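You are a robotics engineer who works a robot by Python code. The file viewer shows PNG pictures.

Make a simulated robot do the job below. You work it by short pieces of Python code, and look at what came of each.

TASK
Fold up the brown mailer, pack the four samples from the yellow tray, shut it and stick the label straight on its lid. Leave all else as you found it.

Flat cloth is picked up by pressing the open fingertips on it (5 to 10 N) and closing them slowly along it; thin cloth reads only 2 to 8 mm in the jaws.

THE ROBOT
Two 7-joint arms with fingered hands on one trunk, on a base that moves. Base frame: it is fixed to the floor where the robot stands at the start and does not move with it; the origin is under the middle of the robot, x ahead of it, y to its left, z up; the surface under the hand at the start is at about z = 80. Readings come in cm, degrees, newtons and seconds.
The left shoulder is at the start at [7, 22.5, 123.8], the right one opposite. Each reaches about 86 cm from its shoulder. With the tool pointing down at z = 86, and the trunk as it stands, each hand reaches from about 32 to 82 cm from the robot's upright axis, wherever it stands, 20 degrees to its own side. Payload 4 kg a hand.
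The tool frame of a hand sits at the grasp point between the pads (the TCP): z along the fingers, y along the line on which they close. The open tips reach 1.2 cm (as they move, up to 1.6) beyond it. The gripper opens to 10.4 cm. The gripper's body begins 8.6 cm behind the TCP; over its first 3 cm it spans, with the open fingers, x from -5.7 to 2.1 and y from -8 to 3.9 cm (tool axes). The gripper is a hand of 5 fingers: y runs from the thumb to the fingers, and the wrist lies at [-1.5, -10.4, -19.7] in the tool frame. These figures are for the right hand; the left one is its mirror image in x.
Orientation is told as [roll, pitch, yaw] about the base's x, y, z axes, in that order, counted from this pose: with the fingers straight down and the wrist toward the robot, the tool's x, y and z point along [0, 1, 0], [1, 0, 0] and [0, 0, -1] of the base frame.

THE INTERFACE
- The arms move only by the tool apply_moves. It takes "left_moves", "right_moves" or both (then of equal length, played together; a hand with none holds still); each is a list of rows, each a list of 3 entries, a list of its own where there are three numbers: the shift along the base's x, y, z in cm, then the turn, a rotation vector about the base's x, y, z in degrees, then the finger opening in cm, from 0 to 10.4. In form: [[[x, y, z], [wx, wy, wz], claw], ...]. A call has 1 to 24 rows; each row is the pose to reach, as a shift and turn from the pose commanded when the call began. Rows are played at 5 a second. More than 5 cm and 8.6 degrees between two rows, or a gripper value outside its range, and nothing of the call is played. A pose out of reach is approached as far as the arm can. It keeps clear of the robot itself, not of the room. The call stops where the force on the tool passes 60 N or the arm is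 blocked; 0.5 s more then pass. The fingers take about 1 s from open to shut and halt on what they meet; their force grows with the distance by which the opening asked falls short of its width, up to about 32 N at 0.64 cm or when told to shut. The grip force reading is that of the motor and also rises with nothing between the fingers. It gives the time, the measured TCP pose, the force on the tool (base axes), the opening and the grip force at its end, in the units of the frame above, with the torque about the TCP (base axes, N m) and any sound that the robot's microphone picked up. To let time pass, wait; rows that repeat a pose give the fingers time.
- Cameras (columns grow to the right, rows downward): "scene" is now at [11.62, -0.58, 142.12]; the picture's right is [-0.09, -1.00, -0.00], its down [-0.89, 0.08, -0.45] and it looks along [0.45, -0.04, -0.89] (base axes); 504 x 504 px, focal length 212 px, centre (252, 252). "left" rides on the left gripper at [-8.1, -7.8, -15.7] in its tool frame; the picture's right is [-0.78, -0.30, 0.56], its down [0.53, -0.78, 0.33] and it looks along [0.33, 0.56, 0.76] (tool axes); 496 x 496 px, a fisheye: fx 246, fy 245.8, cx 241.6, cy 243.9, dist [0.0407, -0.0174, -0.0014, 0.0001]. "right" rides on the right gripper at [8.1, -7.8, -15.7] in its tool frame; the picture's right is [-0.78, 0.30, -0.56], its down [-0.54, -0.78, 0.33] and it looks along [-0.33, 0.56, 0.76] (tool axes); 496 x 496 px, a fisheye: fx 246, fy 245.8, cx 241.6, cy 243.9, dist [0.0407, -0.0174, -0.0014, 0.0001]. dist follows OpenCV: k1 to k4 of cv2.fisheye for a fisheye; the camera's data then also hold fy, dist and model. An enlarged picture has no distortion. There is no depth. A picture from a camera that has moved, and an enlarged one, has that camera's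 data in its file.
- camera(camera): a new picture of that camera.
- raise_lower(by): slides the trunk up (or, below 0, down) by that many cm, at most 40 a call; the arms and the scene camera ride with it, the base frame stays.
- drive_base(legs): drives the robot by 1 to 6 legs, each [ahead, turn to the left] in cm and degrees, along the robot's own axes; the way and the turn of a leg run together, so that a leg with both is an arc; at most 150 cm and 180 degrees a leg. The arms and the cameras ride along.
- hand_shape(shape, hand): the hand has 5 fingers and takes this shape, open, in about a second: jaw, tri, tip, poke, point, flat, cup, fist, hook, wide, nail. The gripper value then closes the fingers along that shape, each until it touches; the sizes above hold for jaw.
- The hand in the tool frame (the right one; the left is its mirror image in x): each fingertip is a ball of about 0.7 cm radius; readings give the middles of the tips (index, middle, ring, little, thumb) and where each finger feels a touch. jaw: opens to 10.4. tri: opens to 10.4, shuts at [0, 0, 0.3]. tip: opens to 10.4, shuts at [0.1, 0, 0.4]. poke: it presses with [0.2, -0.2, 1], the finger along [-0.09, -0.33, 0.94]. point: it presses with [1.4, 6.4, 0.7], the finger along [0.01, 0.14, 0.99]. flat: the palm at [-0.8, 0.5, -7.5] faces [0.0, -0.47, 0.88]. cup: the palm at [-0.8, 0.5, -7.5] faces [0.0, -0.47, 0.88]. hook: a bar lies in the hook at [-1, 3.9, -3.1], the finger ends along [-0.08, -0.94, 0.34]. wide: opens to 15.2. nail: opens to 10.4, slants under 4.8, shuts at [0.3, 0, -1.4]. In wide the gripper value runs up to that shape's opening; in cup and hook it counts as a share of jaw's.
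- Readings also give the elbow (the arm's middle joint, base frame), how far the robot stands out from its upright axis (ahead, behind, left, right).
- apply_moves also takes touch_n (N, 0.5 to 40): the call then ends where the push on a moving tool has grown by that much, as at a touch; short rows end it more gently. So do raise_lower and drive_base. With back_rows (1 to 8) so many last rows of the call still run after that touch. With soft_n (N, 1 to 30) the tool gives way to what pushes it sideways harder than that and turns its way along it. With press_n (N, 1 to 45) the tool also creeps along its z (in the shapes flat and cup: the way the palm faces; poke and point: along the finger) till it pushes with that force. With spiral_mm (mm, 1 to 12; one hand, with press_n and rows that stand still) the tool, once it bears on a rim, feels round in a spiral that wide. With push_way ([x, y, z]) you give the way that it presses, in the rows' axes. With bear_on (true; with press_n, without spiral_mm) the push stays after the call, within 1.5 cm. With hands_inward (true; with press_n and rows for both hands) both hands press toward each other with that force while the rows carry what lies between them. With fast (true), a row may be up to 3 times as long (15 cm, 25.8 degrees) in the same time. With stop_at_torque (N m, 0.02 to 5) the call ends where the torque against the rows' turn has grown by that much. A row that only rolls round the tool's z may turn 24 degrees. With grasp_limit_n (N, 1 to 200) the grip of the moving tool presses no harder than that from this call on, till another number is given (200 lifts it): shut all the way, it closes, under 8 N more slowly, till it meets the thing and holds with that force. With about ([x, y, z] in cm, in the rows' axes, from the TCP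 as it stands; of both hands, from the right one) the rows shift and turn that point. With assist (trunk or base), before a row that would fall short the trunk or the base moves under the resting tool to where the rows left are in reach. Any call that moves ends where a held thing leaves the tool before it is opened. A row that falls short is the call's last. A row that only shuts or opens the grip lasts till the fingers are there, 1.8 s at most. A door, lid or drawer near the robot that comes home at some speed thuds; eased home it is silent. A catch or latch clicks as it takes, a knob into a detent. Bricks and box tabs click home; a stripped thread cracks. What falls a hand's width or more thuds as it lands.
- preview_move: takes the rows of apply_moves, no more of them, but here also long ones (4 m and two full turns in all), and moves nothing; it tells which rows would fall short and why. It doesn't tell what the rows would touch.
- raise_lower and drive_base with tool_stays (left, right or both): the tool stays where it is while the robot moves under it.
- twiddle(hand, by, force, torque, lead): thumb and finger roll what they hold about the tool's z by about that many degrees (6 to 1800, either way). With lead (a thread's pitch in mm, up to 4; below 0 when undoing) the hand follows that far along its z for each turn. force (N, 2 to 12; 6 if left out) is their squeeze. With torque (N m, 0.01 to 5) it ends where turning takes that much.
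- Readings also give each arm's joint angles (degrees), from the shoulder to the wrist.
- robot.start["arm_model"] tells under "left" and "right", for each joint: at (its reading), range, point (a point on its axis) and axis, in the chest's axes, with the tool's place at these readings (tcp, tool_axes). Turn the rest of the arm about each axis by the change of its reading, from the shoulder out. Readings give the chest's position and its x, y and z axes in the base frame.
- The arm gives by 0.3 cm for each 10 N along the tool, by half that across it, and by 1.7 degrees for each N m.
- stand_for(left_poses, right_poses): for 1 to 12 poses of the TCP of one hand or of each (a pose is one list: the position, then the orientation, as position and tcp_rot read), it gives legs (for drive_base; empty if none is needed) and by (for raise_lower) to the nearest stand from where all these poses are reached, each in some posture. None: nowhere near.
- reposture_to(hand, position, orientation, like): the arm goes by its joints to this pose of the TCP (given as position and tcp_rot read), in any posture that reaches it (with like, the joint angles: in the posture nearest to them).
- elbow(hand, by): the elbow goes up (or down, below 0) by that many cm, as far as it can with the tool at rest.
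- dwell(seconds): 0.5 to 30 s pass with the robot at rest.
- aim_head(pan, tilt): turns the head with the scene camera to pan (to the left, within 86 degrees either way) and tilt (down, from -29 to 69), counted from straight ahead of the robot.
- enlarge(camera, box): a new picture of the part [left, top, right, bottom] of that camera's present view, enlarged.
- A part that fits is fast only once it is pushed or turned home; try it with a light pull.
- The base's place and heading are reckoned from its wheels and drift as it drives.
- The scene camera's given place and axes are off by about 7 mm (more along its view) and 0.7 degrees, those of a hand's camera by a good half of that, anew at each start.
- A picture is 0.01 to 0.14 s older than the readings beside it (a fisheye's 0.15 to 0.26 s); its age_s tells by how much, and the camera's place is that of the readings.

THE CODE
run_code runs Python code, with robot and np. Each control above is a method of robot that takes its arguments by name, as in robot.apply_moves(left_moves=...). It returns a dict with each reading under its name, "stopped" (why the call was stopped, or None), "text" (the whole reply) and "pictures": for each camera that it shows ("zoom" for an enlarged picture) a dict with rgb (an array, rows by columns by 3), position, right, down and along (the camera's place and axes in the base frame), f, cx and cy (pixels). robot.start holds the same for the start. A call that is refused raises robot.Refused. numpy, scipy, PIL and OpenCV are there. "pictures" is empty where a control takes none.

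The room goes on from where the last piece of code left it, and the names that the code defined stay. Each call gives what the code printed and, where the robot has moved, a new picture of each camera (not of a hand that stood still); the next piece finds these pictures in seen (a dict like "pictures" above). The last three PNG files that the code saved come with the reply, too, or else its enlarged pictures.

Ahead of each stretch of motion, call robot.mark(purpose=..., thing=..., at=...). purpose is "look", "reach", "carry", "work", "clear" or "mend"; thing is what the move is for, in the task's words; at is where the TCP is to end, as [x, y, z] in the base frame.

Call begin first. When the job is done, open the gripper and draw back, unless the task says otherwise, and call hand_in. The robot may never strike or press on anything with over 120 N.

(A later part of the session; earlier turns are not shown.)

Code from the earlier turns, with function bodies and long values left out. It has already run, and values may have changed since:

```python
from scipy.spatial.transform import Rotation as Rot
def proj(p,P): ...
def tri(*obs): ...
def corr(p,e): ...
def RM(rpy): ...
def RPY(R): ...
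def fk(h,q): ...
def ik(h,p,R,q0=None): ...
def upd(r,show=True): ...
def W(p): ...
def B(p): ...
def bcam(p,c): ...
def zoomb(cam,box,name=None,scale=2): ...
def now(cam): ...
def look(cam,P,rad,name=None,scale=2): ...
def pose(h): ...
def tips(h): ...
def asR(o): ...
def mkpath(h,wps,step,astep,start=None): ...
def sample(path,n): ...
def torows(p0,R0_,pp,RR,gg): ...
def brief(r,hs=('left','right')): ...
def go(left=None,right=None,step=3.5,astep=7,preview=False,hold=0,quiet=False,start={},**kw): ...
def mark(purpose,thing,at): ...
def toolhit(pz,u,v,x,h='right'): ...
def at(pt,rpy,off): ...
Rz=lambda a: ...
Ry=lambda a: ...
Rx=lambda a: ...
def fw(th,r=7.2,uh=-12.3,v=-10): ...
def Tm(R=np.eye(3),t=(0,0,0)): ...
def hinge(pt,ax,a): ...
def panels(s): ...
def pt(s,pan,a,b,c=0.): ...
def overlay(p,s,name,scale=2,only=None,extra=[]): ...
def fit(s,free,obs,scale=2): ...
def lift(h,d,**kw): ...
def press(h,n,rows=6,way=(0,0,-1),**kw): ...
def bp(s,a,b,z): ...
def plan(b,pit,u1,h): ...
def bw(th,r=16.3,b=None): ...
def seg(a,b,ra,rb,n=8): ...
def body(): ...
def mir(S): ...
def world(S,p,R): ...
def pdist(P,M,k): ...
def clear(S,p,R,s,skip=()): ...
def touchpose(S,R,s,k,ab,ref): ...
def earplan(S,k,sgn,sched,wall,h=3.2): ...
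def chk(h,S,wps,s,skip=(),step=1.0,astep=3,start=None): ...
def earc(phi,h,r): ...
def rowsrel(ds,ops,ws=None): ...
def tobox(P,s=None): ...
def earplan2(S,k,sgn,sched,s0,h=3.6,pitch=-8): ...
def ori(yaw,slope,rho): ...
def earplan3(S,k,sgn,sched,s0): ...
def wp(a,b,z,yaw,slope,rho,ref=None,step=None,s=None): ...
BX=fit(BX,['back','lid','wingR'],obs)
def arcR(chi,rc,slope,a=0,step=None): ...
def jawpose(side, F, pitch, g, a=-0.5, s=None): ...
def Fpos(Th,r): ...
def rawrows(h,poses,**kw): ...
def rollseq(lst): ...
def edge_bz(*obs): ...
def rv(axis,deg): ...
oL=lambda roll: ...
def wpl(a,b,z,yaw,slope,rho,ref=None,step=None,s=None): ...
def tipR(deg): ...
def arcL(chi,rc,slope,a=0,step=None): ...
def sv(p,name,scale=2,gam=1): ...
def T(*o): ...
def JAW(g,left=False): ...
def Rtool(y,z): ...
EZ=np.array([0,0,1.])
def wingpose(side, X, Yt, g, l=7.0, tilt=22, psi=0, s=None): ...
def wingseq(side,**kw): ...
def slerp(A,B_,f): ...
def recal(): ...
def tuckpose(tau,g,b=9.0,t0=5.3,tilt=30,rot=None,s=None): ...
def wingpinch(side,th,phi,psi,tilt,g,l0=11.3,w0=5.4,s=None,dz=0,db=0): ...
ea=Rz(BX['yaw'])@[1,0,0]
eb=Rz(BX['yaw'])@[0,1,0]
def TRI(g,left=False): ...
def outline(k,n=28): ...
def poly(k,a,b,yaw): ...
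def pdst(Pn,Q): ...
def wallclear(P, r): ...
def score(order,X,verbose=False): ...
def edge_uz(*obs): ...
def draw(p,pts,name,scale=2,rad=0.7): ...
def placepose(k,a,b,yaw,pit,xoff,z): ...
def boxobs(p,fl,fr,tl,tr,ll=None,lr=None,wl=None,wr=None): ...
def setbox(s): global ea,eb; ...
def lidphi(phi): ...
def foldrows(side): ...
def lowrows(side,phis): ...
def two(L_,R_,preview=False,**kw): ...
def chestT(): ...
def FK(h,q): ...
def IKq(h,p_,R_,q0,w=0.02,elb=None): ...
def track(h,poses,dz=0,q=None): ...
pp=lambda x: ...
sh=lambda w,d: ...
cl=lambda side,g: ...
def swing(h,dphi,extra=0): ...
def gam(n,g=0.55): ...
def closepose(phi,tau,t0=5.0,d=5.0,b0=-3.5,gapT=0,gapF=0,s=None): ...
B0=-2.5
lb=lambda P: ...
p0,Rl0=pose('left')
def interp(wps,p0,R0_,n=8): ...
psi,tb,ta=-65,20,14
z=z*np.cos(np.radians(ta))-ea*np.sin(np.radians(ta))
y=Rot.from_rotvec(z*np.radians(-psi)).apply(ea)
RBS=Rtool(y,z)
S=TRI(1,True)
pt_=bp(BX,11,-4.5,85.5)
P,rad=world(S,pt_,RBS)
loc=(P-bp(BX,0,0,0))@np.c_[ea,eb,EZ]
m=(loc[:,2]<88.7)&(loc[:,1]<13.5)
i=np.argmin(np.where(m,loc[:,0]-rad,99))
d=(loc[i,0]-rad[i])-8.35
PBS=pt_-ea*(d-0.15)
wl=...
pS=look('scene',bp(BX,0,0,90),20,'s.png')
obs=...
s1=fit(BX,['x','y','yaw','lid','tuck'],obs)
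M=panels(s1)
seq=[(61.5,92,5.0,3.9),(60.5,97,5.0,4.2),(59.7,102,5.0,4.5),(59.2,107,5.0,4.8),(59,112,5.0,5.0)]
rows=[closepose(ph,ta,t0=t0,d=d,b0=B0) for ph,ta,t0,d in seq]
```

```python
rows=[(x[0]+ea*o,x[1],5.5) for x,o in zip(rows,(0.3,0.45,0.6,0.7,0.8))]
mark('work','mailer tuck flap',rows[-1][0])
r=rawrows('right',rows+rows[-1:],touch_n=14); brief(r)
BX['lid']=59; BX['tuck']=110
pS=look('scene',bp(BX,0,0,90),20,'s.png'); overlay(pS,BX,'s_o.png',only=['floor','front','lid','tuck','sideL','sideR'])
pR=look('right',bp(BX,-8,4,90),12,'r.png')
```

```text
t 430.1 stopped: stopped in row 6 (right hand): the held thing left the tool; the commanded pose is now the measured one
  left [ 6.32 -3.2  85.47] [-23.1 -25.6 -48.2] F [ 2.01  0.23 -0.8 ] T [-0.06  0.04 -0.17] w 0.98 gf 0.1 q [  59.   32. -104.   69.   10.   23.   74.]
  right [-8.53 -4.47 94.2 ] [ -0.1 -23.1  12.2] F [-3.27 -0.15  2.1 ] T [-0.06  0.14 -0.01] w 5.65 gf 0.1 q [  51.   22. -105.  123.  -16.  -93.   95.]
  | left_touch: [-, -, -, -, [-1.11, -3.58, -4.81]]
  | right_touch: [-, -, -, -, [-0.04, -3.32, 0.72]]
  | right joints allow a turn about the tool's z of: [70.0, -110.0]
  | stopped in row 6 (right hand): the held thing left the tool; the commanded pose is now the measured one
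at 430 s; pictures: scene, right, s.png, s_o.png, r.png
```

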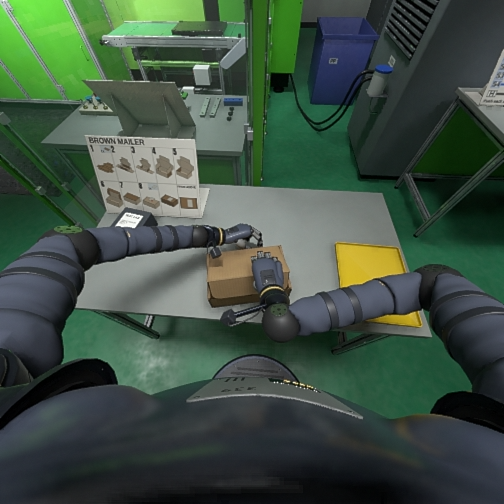

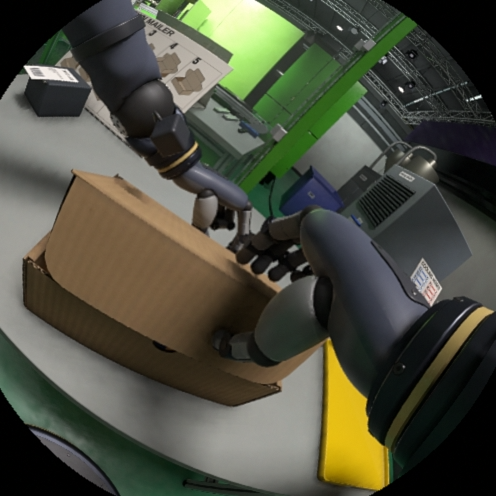

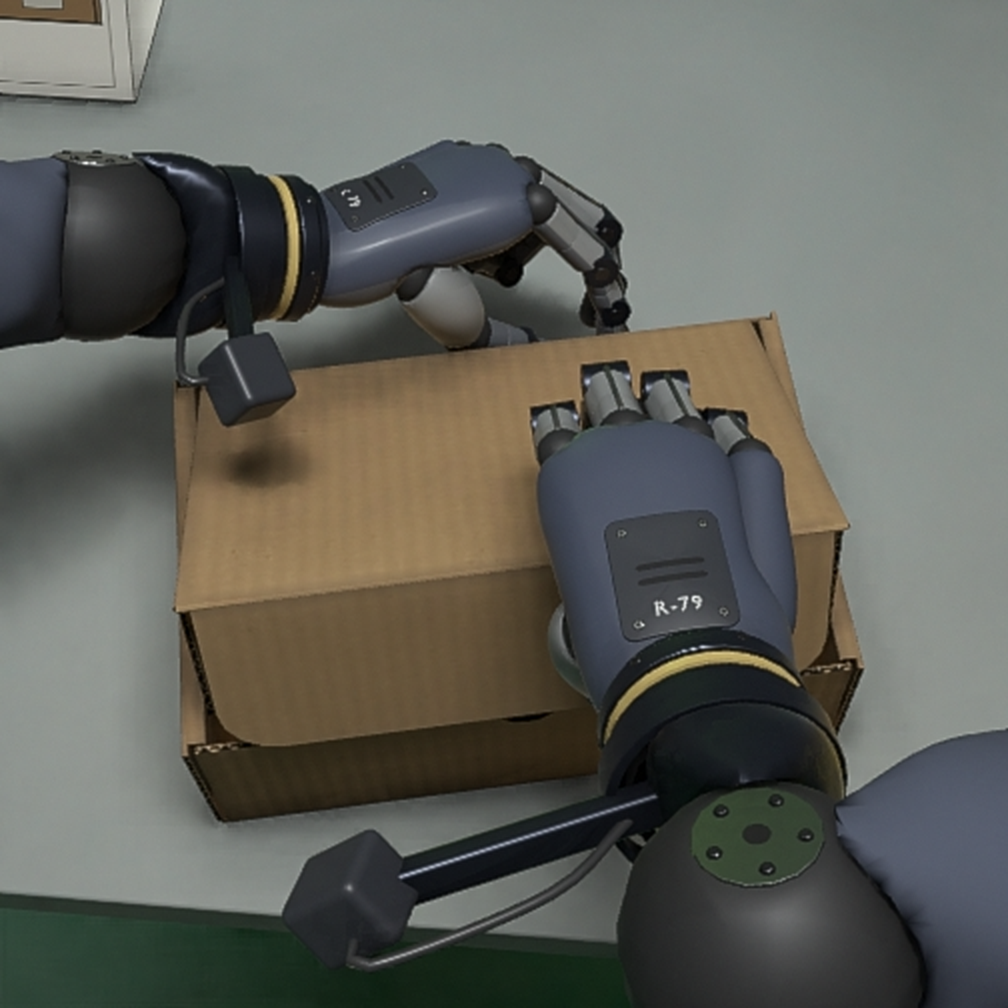

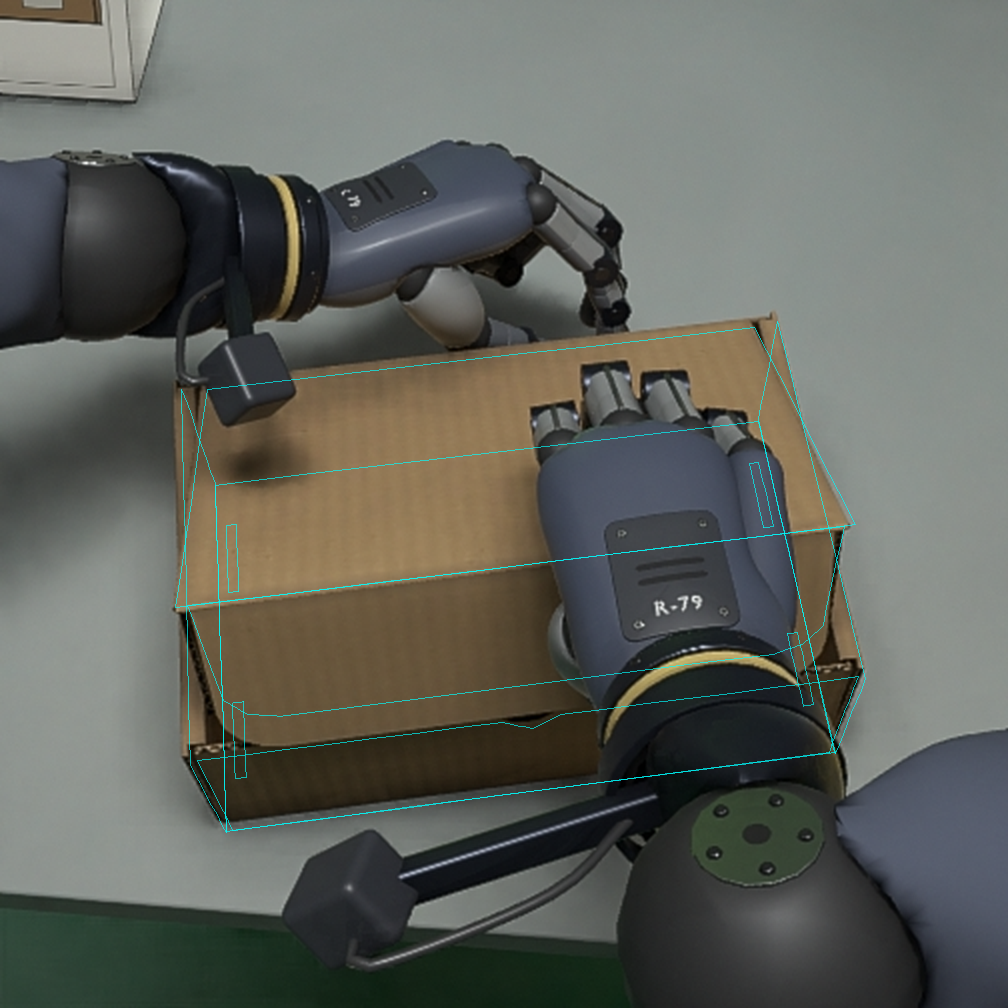

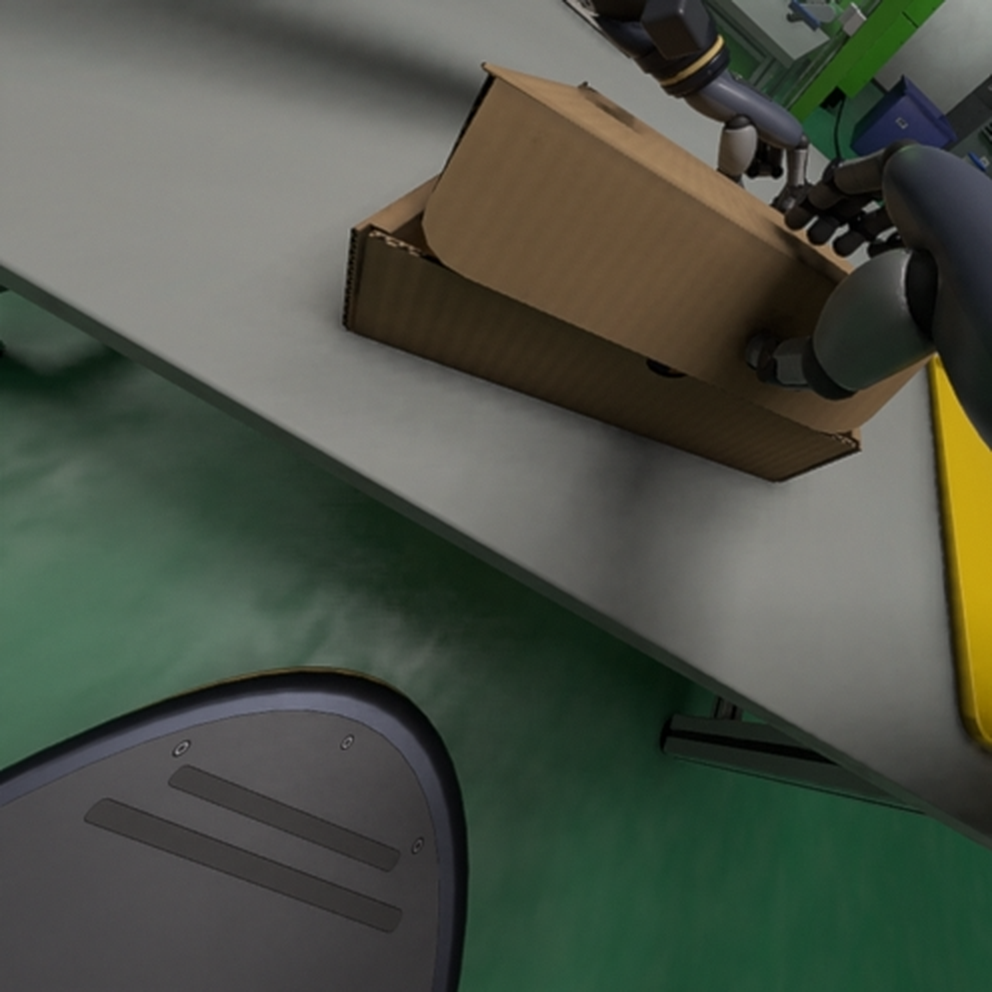

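```python
obs=[(pS,'lid',32.65,11.8,176,610),(pS,'lid',32.65,-11.8,848,527),(pS,'floor',-8.2,12.85,219,820),
(pS,'front',-16.5,12.6,188,750),(pS,'front',-16.5,-12.6,859,663),(pS,'sideL',8.2,21.25,178,384),(pS,'sideR',8.2,-21.25,775,314),
(pS,'tuck',40.2,9.4,275,745),(pR,'tuck',40.2,9.4,468,277),(pR,'lid',32.65,11.8,485,66),(pR,'floor',-8.2,12.85,347,328),(pR,'floor',-8.2,-12.85,778,482),(pR,'front',-16.5,12.6,358,228),(pR,'front',-16.5,-12.6,857,429)]
s1=fit(BX,['x','y','yaw','lid','tuck'],obs); setbox(s1)
M=panels(s1)
for n,k in((0,'lid'),(1,'lid'),(2,'lid'),(3,'lid'),(4,'tuck')):
    print(k,(np.linalg.inv(M[k])@np.r_[tips('right')[n],1])[:3])
print('tip',tobox(pt(s1,'tuck',40.2,0)),'crease',tobox(pt(s1,'tuck',32.65,0)),'thumb',tobox(tips('right')[4]),'idx',tobox(tips('right')[0]),'TCP',tobox(pose('right')[0]))
overlay(pR,s1,'r_o.png',only=['floor','front','lid','tuck','sideL','sideR'])
pR2=look('right',bp(BX,-8,9,89),4,'r.png'); pS2=look('scene',bp(BX,-8,9,89),5,'s.png')
```

```text
{'x': -4.58, 'y': -1.02, 'yaw': 12.09, 'lid': 61.48, 'tuck': 98.86} res cm [0.14 0.12 0.26 0.31 0.36 0.27 0.24 0.24 0.6  0.32 0.43 0.52 0.78 1.32]
lid [27.97 -1.86 -1.54]
lid [28.03 -3.67 -1.47]
lid [28.27 -5.35 -1.77]
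lid [29.07 -6.84 -2.7 ]
tuck [36.67 -2.54 -0.48]
tip [-8.56  0.   88.94] crease [-6.05  0.   96.06] thumb [-7.84 -2.54 92.43] idx [-1.2  -1.86 95.2 ] TCP [-4.59 -2.55 94.2 ]
at 430 s; pictures: r_o.png, r.png, s.png
```

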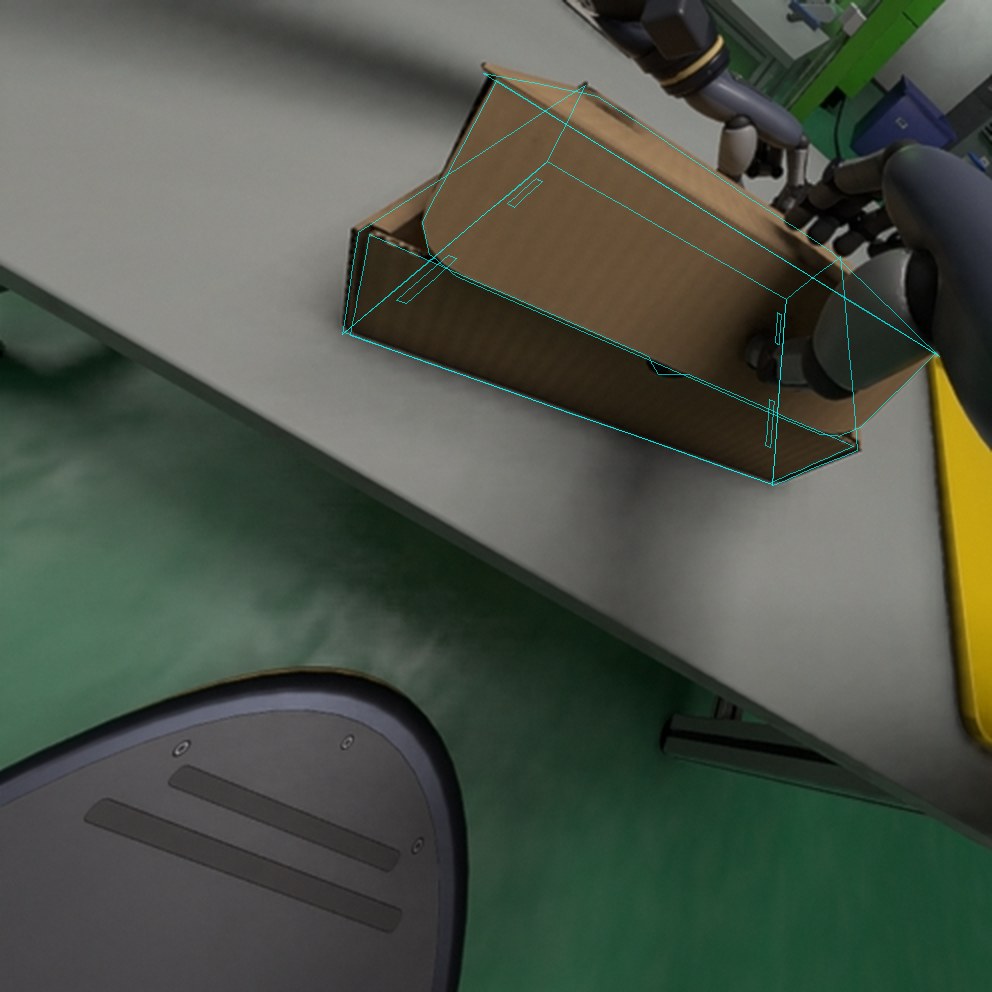

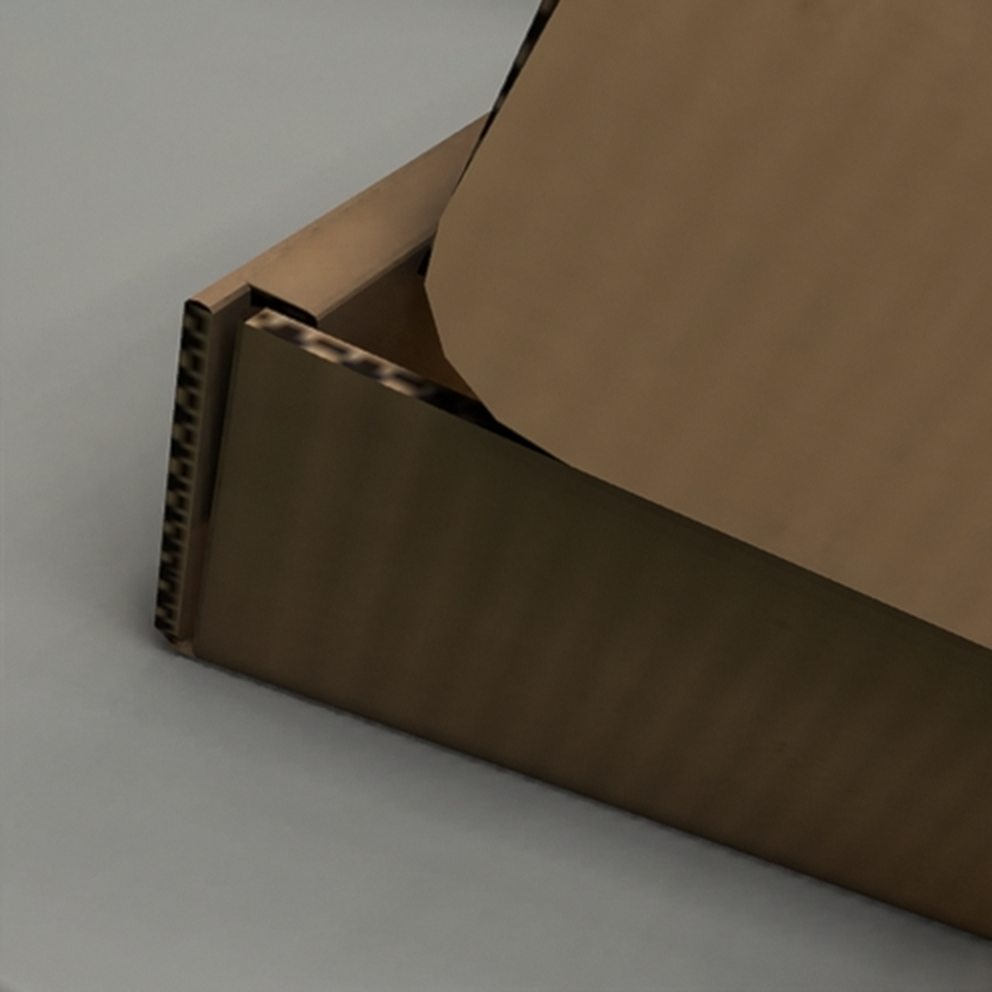

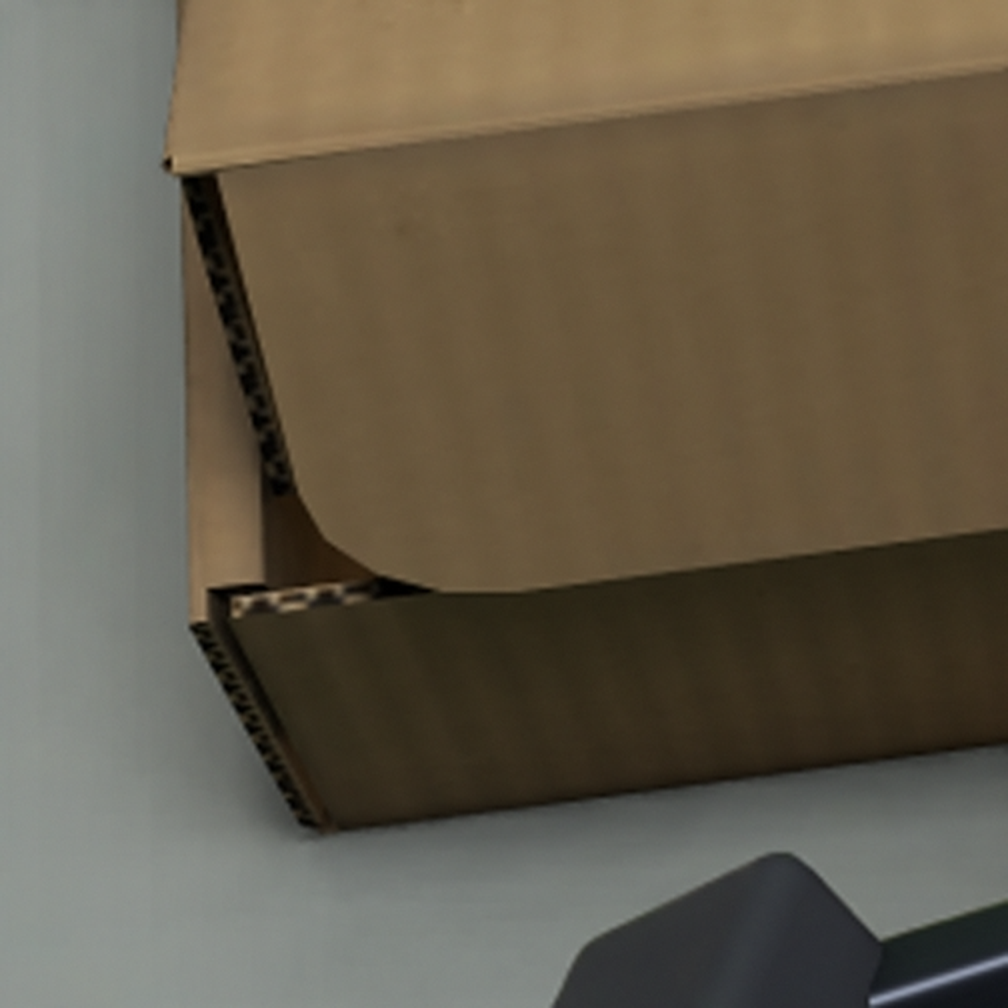

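```python
p_,R_=pose('right')
rows=[(p_+ea*0.55+EZ*0.1,R_,5.5),(p_+ea*1.15+EZ*0.15,R_,5.5)]
mark('work','mailer tuck flap',rows[-1][0])
r=rawrows('right',rows,touch_n=12); brief(r)
pR2=look('right',bp(BX,-8,6,89),8,'r.png'); pS2=look('scene',bp(BX,-8,0,89),15,'s.png')
```

```text
t 431.1 stopped: None
  left [ 6.42 -3.28 85.59] [-23.1 -25.6 -48.2] F [ 3.04  1.02 -0.4 ] T [-0.07  0.11 -0.2 ] w 1.0 gf 0.1 q [  59.   32. -104.   69.   10.   23.   74.]
  right [-7.63 -4.23 94.15] [ -0.1 -23.2  12.2] F [-3.56 -2.19  1.6 ] T [-0.05  0.17 -0.02] w 5.64 gf 0.0 q [  52.   22. -104.  122.  -15.  -92.   94.]
  | left_touch: [-, -, -, -, [-0.97, -3.71, -4.85]]
  | right_touch: [-, -, -, -, [0.0, -3.33, 0.62]]
  | right joints allow a turn about the tool's z of: [70.0, -190.0]
at 432 s; pictures: scene, right, r.png, s.png
```

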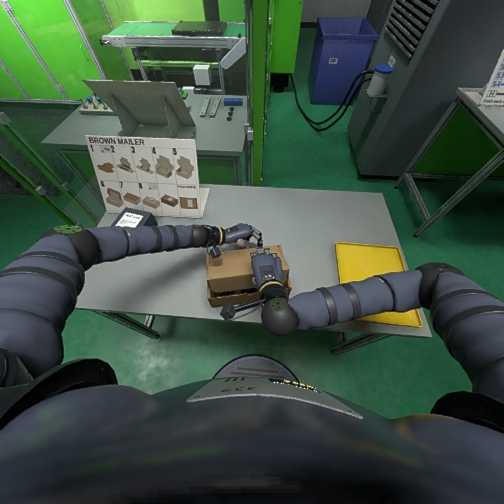

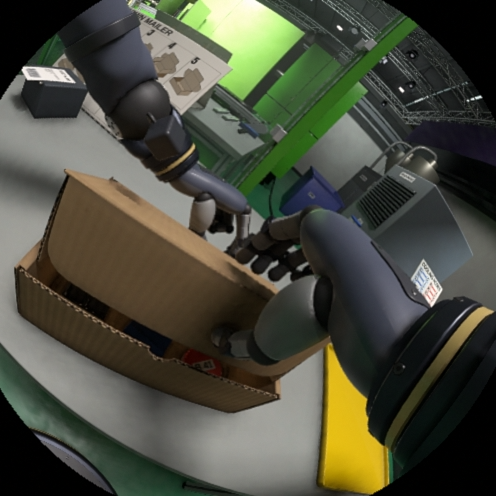

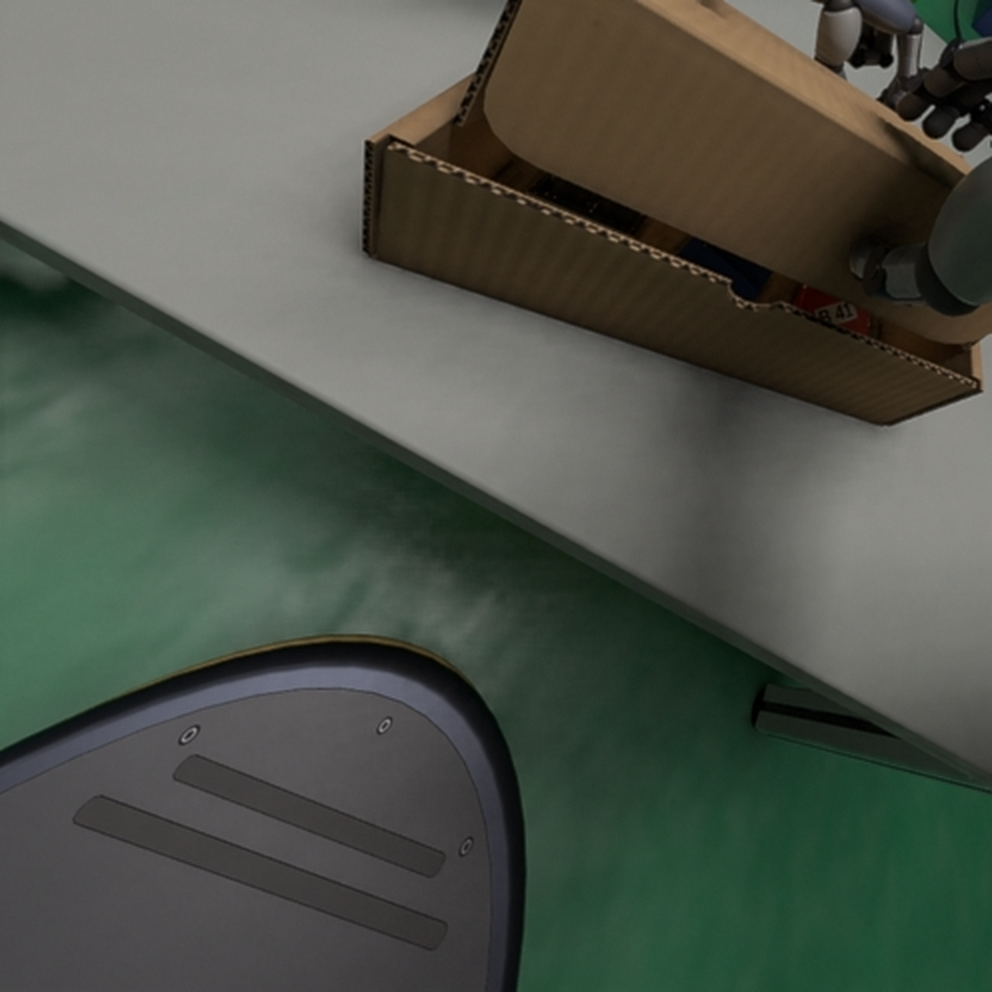

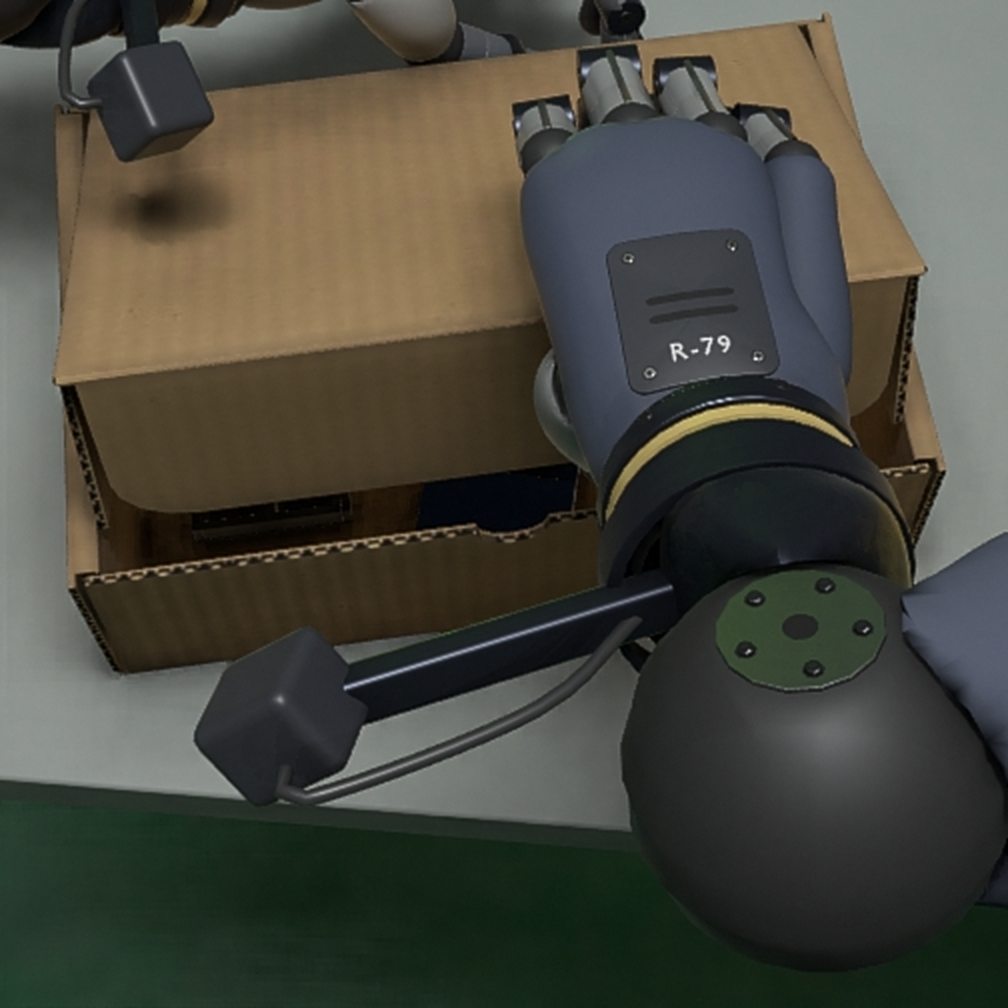

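```python
obs=[(pS2,'lid',32.65,11.8,54,382),(pS2,'lid',32.65,-11.8,926,271),(pS2,'floor',-8.2,12.85,114,671),
(pS2,'front',-16.5,12.6,80,582),(pS2,'front',-16.5,-12.6,937,463),(pS2,'sideL',8.2,21.25,57,110),(pS2,'sideR',8.2,-21.25,828,17),
(pS2,'tuck',40.2,9.4,175,512),(pR2,'tuck',40.2,9.4,535,168),(pR2,'floor',-8.2,12.85,368,254),(pR2,'floor',-8.2,-12.85,886,426)]
s1=fit(BX,['x','y','yaw','lid','tuck'],obs); setbox(s1); M=panels(s1)
for n,k in((0,'lid'),(1,'lid'),(2,'lid'),(4,'tuck')):
    print(k,(np.linalg.inv(M[k])@np.r_[tips('right')[n],1])[:3])
print('tip',tobox(pt(s1,'tuck',40.2,0)),'thumb',tobox(tips('right')[4]),'idx',tobox(tips('right')[0]))
p_,R_=pose('right'); H=pt(BX,'lid',16.5,0); ph0=BX['lid']
def rotb(d): return Rot.from_rotvec(-eb*np.radians(d)).as_matrix()
th0=tips('right')[4]; tho=R_.T@(th0-p_)
rows=[]
for d in (2.5,5,7.5):
    th=H+rotb(d)@(th0-H); Rr_=rotb(d*0.6)@R_; rows.append((th-Rr_@tho,Rr_,5.5))
ix=rows[-1][0]+rows[-1][1]@(R_.T@(tips('right')[0]-p_))
s2=dict(BX); s2['lid']=ph0+7.5; li=(np.linalg.inv(panels(s2)['lid'])@np.r_[ix,1])[:3]; print('idx on lid',li,RPY(rows[-1][1]),tobox(pt(s2,'tuck',40.2,0)))
def idxpose(ph,pitch,g,a=li[0],b=li[1],c=-0.8):
    s=dict(BX); s['lid']=ph; Rr_=RM([0,pitch,BX['yaw']]); return (at(pt(s,'lid',a,b,c),Rr_,[0.6,0.7+0.5*g,0.4]),Rr_,g)
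rows2=[idxpose(*x) for x in [(ph0+9,-25,6.3),(ph0+11,-22,7.3),(ph0+14,-19,8.3),(ph0+18,-16,9),(82,-14,9),(85.5,-13,9),(88,-12,9),(90,-12,9),(91.5,-12,9),(93,-12,9)]]
for x in rows+rows2:
    print(tobox(x[0]),RPY(x[1]).round(0),x[2],'thumb',tobox(x[0]+x[1]@[0,-0.8-0.5*x[2],0.3]),clear(JAW(x[2]),x[0],x[1],BX,skip=('lid','tuck','wingL','wingR')))
P=np.array([x[0] for x in rows+rows2]); print(robot.preview_move(right_moves=torows(*pose('right'),P,np.array([x[1] for x in rows+rows2]),[x[2] for x in rows+rows2]))['text'])
```

```text
{'x': -4.46, 'y': -0.97, 'yaw': 12.44, 'lid': 60.03, 'tuck': 110.95} res cm [0.11 0.04 0.36 0.32 0.26 0.34 0.26 0.43 0.4  0.38 0.41]
lid [27.3  -1.84 -1.6 ]
lid [27.36 -3.65 -1.53]
lid [27.62 -5.33 -1.82]
tuck [36.82 -2.5  -0.66]
tip [-7.01 -0.   88.96] thumb [-7.14 -2.5  92.4 ] idx [-0.41 -1.84 95.15]
idx on lid [27.01 -1.84 -1.36] [ -0.08 -27.7   12.22] [-6.95  0.   86.97]
[-4.01 -2.51 93.57] [ -0. -25.  12.] 5.5 thumb [-7.11 -2.49 91.81] {'front': 2.5, 'inR': 8.5, 'spR': 8.5, 'sideR': 9.0}
[-4.19 -2.51 92.97] [ -0. -26.  12.] 5.5 thumb [-7.24 -2.49 91.14] {'front': 1.8, 'inR': 8.1, 'spR': 8.1, 'sideR': 8.5}
[-4.34 -2.51 92.37] [ -0. -28.  12.] 5.5 thumb [-7.34 -2.49 90.46] {'front': 1.2, 'inR': 7.7, 'spR': 7.7, 'sideR': 8.2}
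[-5.03 -2.44 91.61] [  0. -25.  12.] 6.3 thumb [-8.48 -2.44 89.67] {'front': 0.1, 'inR': 7.3, 'spR': 7.3, 'sideR': 7.7}
[-5.7  -2.44 91.28] [  0. -22.  12.] 7.3 thumb [-9.72 -2.44 89.33] {'front': 0.8, 'spR': 7.1, 'inR': 7.1, 'sideR': 7.6}
[-6.44 -2.44 90.82] [  0. -19.  12.] 8.3 thumb [-11.02  -2.44  88.93] {'front': 2.0, 'inR': 6.9, 'spR': 6.9, 'sideR': 7.4}
[-7.06 -2.44 90.28] [  0. -16.  12.] 9 thumb [-12.07  -2.44  88.53] {'front': 3.1, 'spR': 6.5, 'inR': 6.5, 'sideR': 7.0}
[-7.27 -2.44 89.75] [  0. -14.  12.] 9 thumb [-12.34  -2.44  88.18] {'front': 3.4, 'spR': 6.1, 'inR': 6.1, 'sideR': 6.6}
[-7.4  -2.44 89.21] [  0. -13.  12.] 9 thumb [-12.5   -2.44  87.72] {'front': 3.5, 'inR': 5.7, 'spR': 5.7, 'sideR': 6.3}
[-7.48 -2.44 88.84] [ -0. -12.  12.] 9 thumb [-12.6   -2.44  87.44] {'front': 3.6, 'spR': 5.5, 'inR': 5.5, 'sideR': 6.1}
[-7.51 -2.44 88.47] [ -0. -12.  12.] 9 thumb [-12.63  -2.44  87.08] {'front': 3.7, 'spR': 5.3, 'inR': 5.3, 'sideR': 5.9}
[-7.53 -2.44 88.2 ] [ -0. -12.  12.] 9 thumb [-12.65  -2.44  86.8 ] {'front': 3.7, 'spR': 5.2, 'inR': 5.2, 'sideR': 5.8}
[-7.53 -2.44 87.92] [ -0. -12.  12.] 9 thumb [-12.66  -2.44  86.53] {'front': 3.7, 'spR': 5.1, 'inR': 5.1, 'table': 5.6}
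every row is in reach
right fingertips at the last pose, as now bent (base frame): [[34.3, -6.9, 88.3], [34.1, -8.6, 88.3], [34.0, -10.3, 88.7], [33.9, -11.8, 89.9], [27.5, -7.2, 86.9]]
at 432 s; pictures: scene
```

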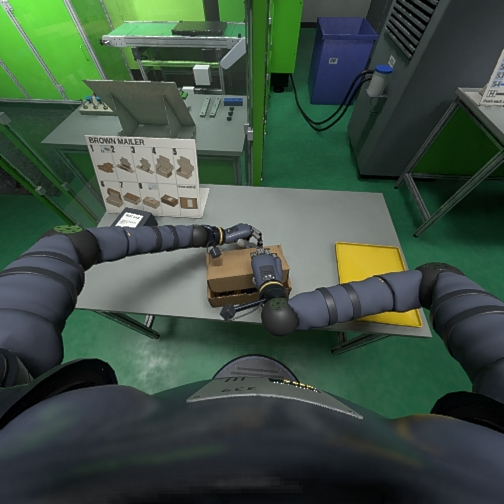

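```python
rows=[]
for d in (2.5,5,7.5):
    th=H+rotb(d)@(th0-H); Rr_=rotb(d*0.1)@R_; rows.append((th-Rr_@tho,Rr_,5.5))
rows2=[idxpose(*x) for x in [(ph0+9.5,-20.5,6.3),(ph0+11.5,-17.5,7.3),(ph0+14,-15,8.3),(ph0+18,-13,9),(82,-12,9),(85.5,-12,9),(88,-12,9),(90,-12,9)]]
for x in (rows+rows2)[:7]:
    print(tobox(x[0]),RPY(x[1]).round(0),x[2],'thumb',tobox(x[0]+x[1]@[0,-0.8-0.5*x[2],0.3]),clear(JAW(x[2]),x[0],x[1],BX,skip=('lid','tuck','wingL','wingR'))['front'])
mark('work','mailer lid (shut it)',rows2[-1][0])
r=rawrows('right',rows+rows2,touch_n=20); brief(r)
pR2=look('right',bp(BX,-4,4,88),13,'r.png'); pS2=look('scene',bp(BX,0,0,88),17,'s.png')
```

```text
[-3.97 -2.51 93.49] [ -0. -23.  12.] 5.5 thumb [-7.1  -2.49 91.8 ] 2.5
[-4.11 -2.51 92.83] [ -0. -24.  12.] 5.5 thumb [-7.24 -2.49 91.13] 1.8
[-4.21 -2.51 92.16] [ -0. -24.  12.] 5.5 thumb [-7.34 -2.49 90.45] 1.1
[-5.16 -2.44 91.82] [ -0. -20.  12.] 6.3 thumb [-8.75 -2.44 90.15] 0.7
[-5.83 -2.44 91.53] [  0. -17.  12.] 7.3 thumb [-9.98 -2.44 89.9 ] 1.3
[-6.51 -2.44 91.16] [  0. -15.  12.] 8.3 thumb [-11.22  -2.44  89.59] 2.4
[-7.11 -2.44 90.55] [  0. -13.  12.] 9 thumb [-12.21  -2.44  89.06] 3.3
t 435.4 stopped: None
  left [ 6.25 -3.36 85.47] [-23.1 -25.6 -48. ] F [0.17 0.15 0.7 ] T [-0.03 -0.03  0.01] w 1.12 gf 0.1 q [  59.   32. -104.   69.   10.   23.   74.]
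  right [-10.85  -4.9   88.77] [  0.2 -13.1  12.5] F [2.11 0.25 3.  ] T [-0.03 -0.13  0.03] w 9.04 gf 0.1 q [  48.   22. -105.  119.   -9.  -88.   95.]
  | right_touch: [-, [-1.11, 5.44, 1.14], -, -, -]
  | right joints allow a turn about the tool's z of: [70.0, -210.0]
at 436 s; pictures: scene, right, r.png, s.png
```

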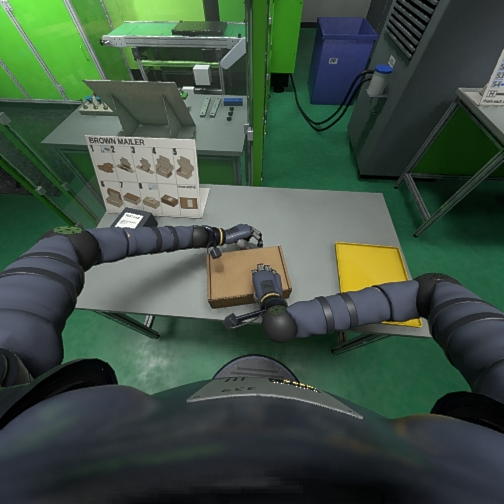

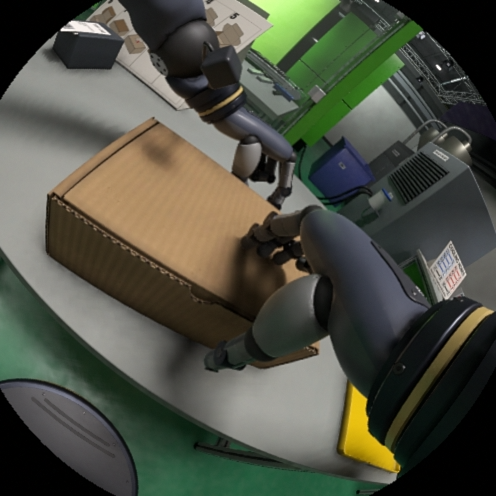

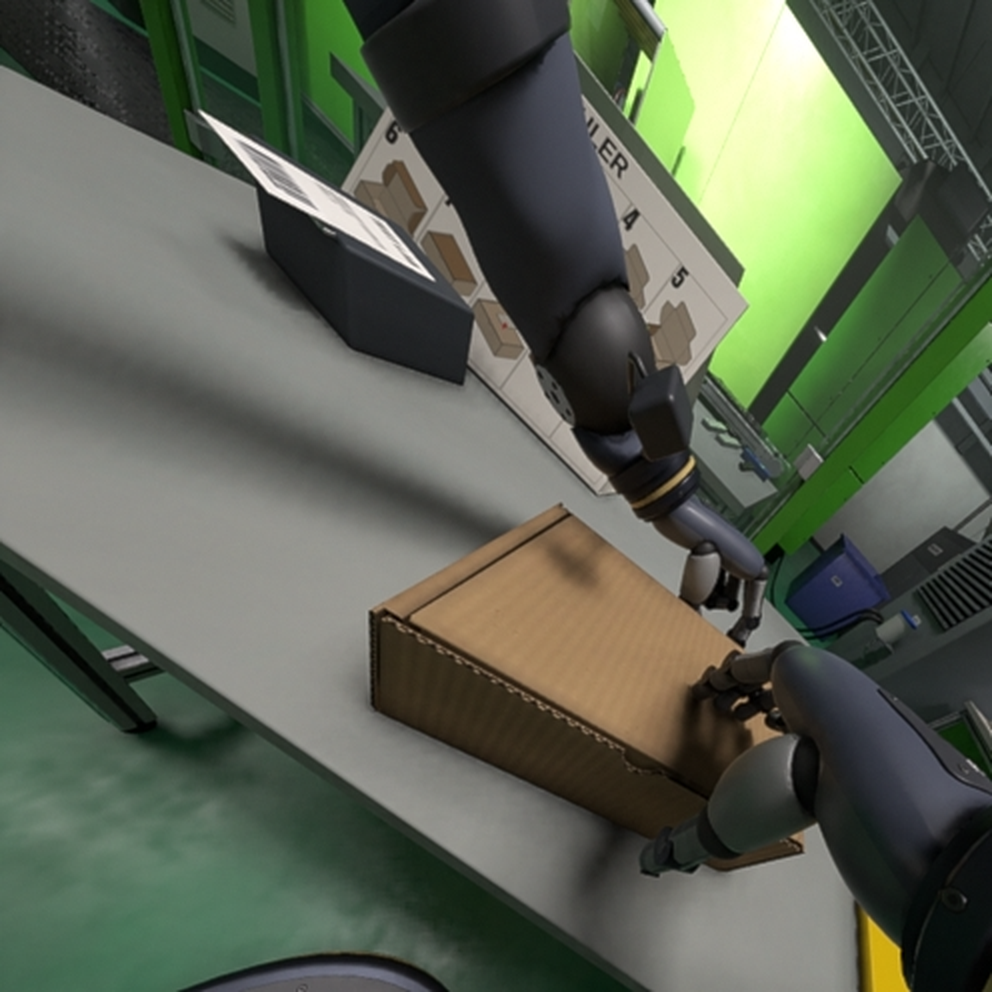

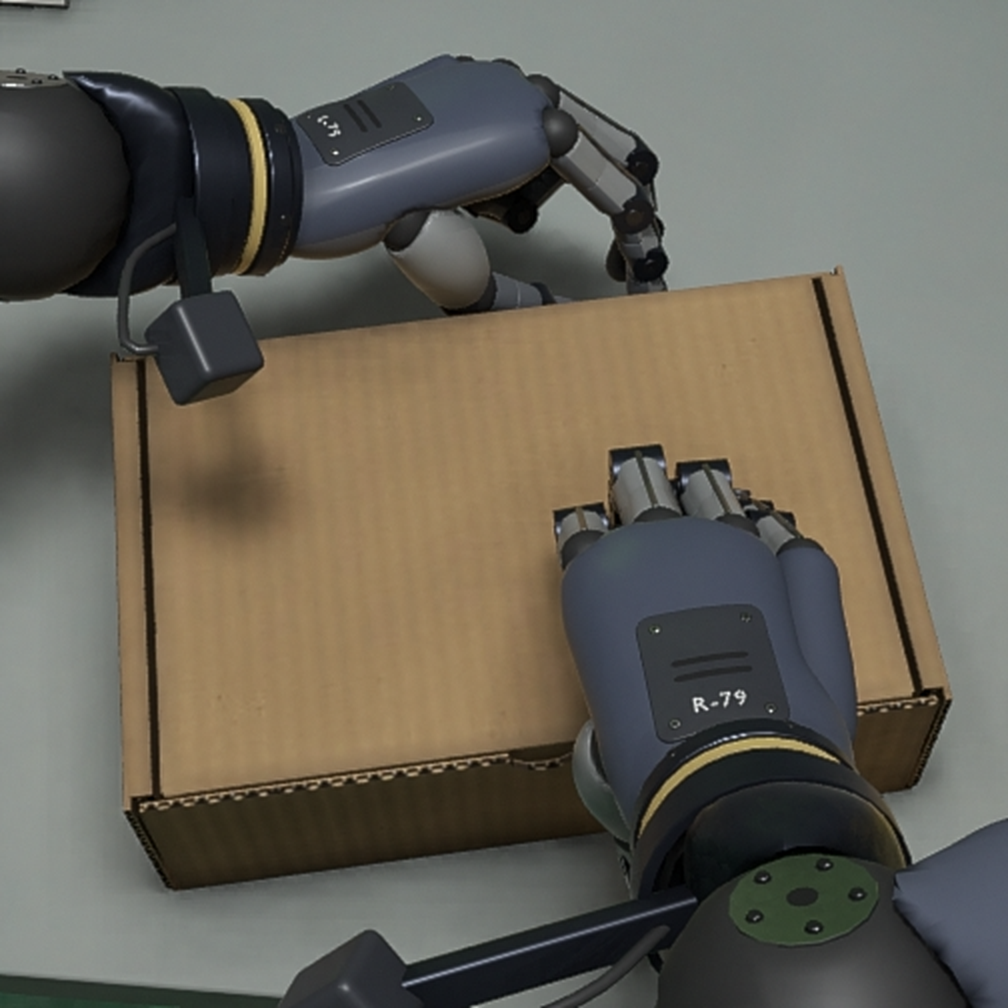

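```python
p_,R_=pose('right'); print(tips('right'))
rows=[(p_-EZ*d,R_,9) for d in (0.3,0.6,0.9,1.1)]
mark('work','mailer lid (press home)',rows[-1][0])
r=rawrows('right',rows,touch_n=8); brief(r); print(tips('right'))
pR2=look('right',bp(BX,-8,8,88),6,'r.png'); pS2=look('scene',bp(BX,0,0,88),17,'s.png')
```

```text
[[ -6.12  -3.16  89.54]
 [ -5.59  -4.83  89.59]
 [ -5.2   -6.52  89.99]
 [ -5.43  -8.06  91.48]
 [-15.92  -6.08  87.28]]
t 436.9 stopped: stopped in row 4 (right hand): the force on the tool changed by as much as was asked; the commanded pose now lies on the row's line, as far along as the tool got
  left [ 6.22 -3.39 85.49] [-23.  -25.6 -47.8] F [ 0.74  0.71 -0.6 ] T [-0.01  0.02 -0.01] w 1.04 gf 0.1 q [  59.   32. -104.   69.   10.   23.   74.]
  right [-11.02  -4.81  88.3 ] [  0.  -13.3  12.3] F [-0.88 -1.37  3.2 ] T [-0.05 -0.17 -0.04] w 9.13 gf 0.0 q [  47.   22. -105.  118.  -10.  -88.   95.]
  | right_touch: [-, [-1.01, 5.2, 1.17], -, -, -]
  | right joints allow a turn about the tool's z of: [70.0, -210.0]
  | stopped in row 4 (right hand): the force on the tool changed by as much as was asked; the commanded pose now lies on the row's line, as far along as the tool got
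[[ -6.1   -3.18  89.11]
 [ -5.84  -4.82  89.03]
 [ -5.39  -6.45  89.55]
 [ -5.5   -8.05  91.03]
 [-16.09  -5.98  86.79]]
at 437 s; pictures: scene, r.png, s.png
```

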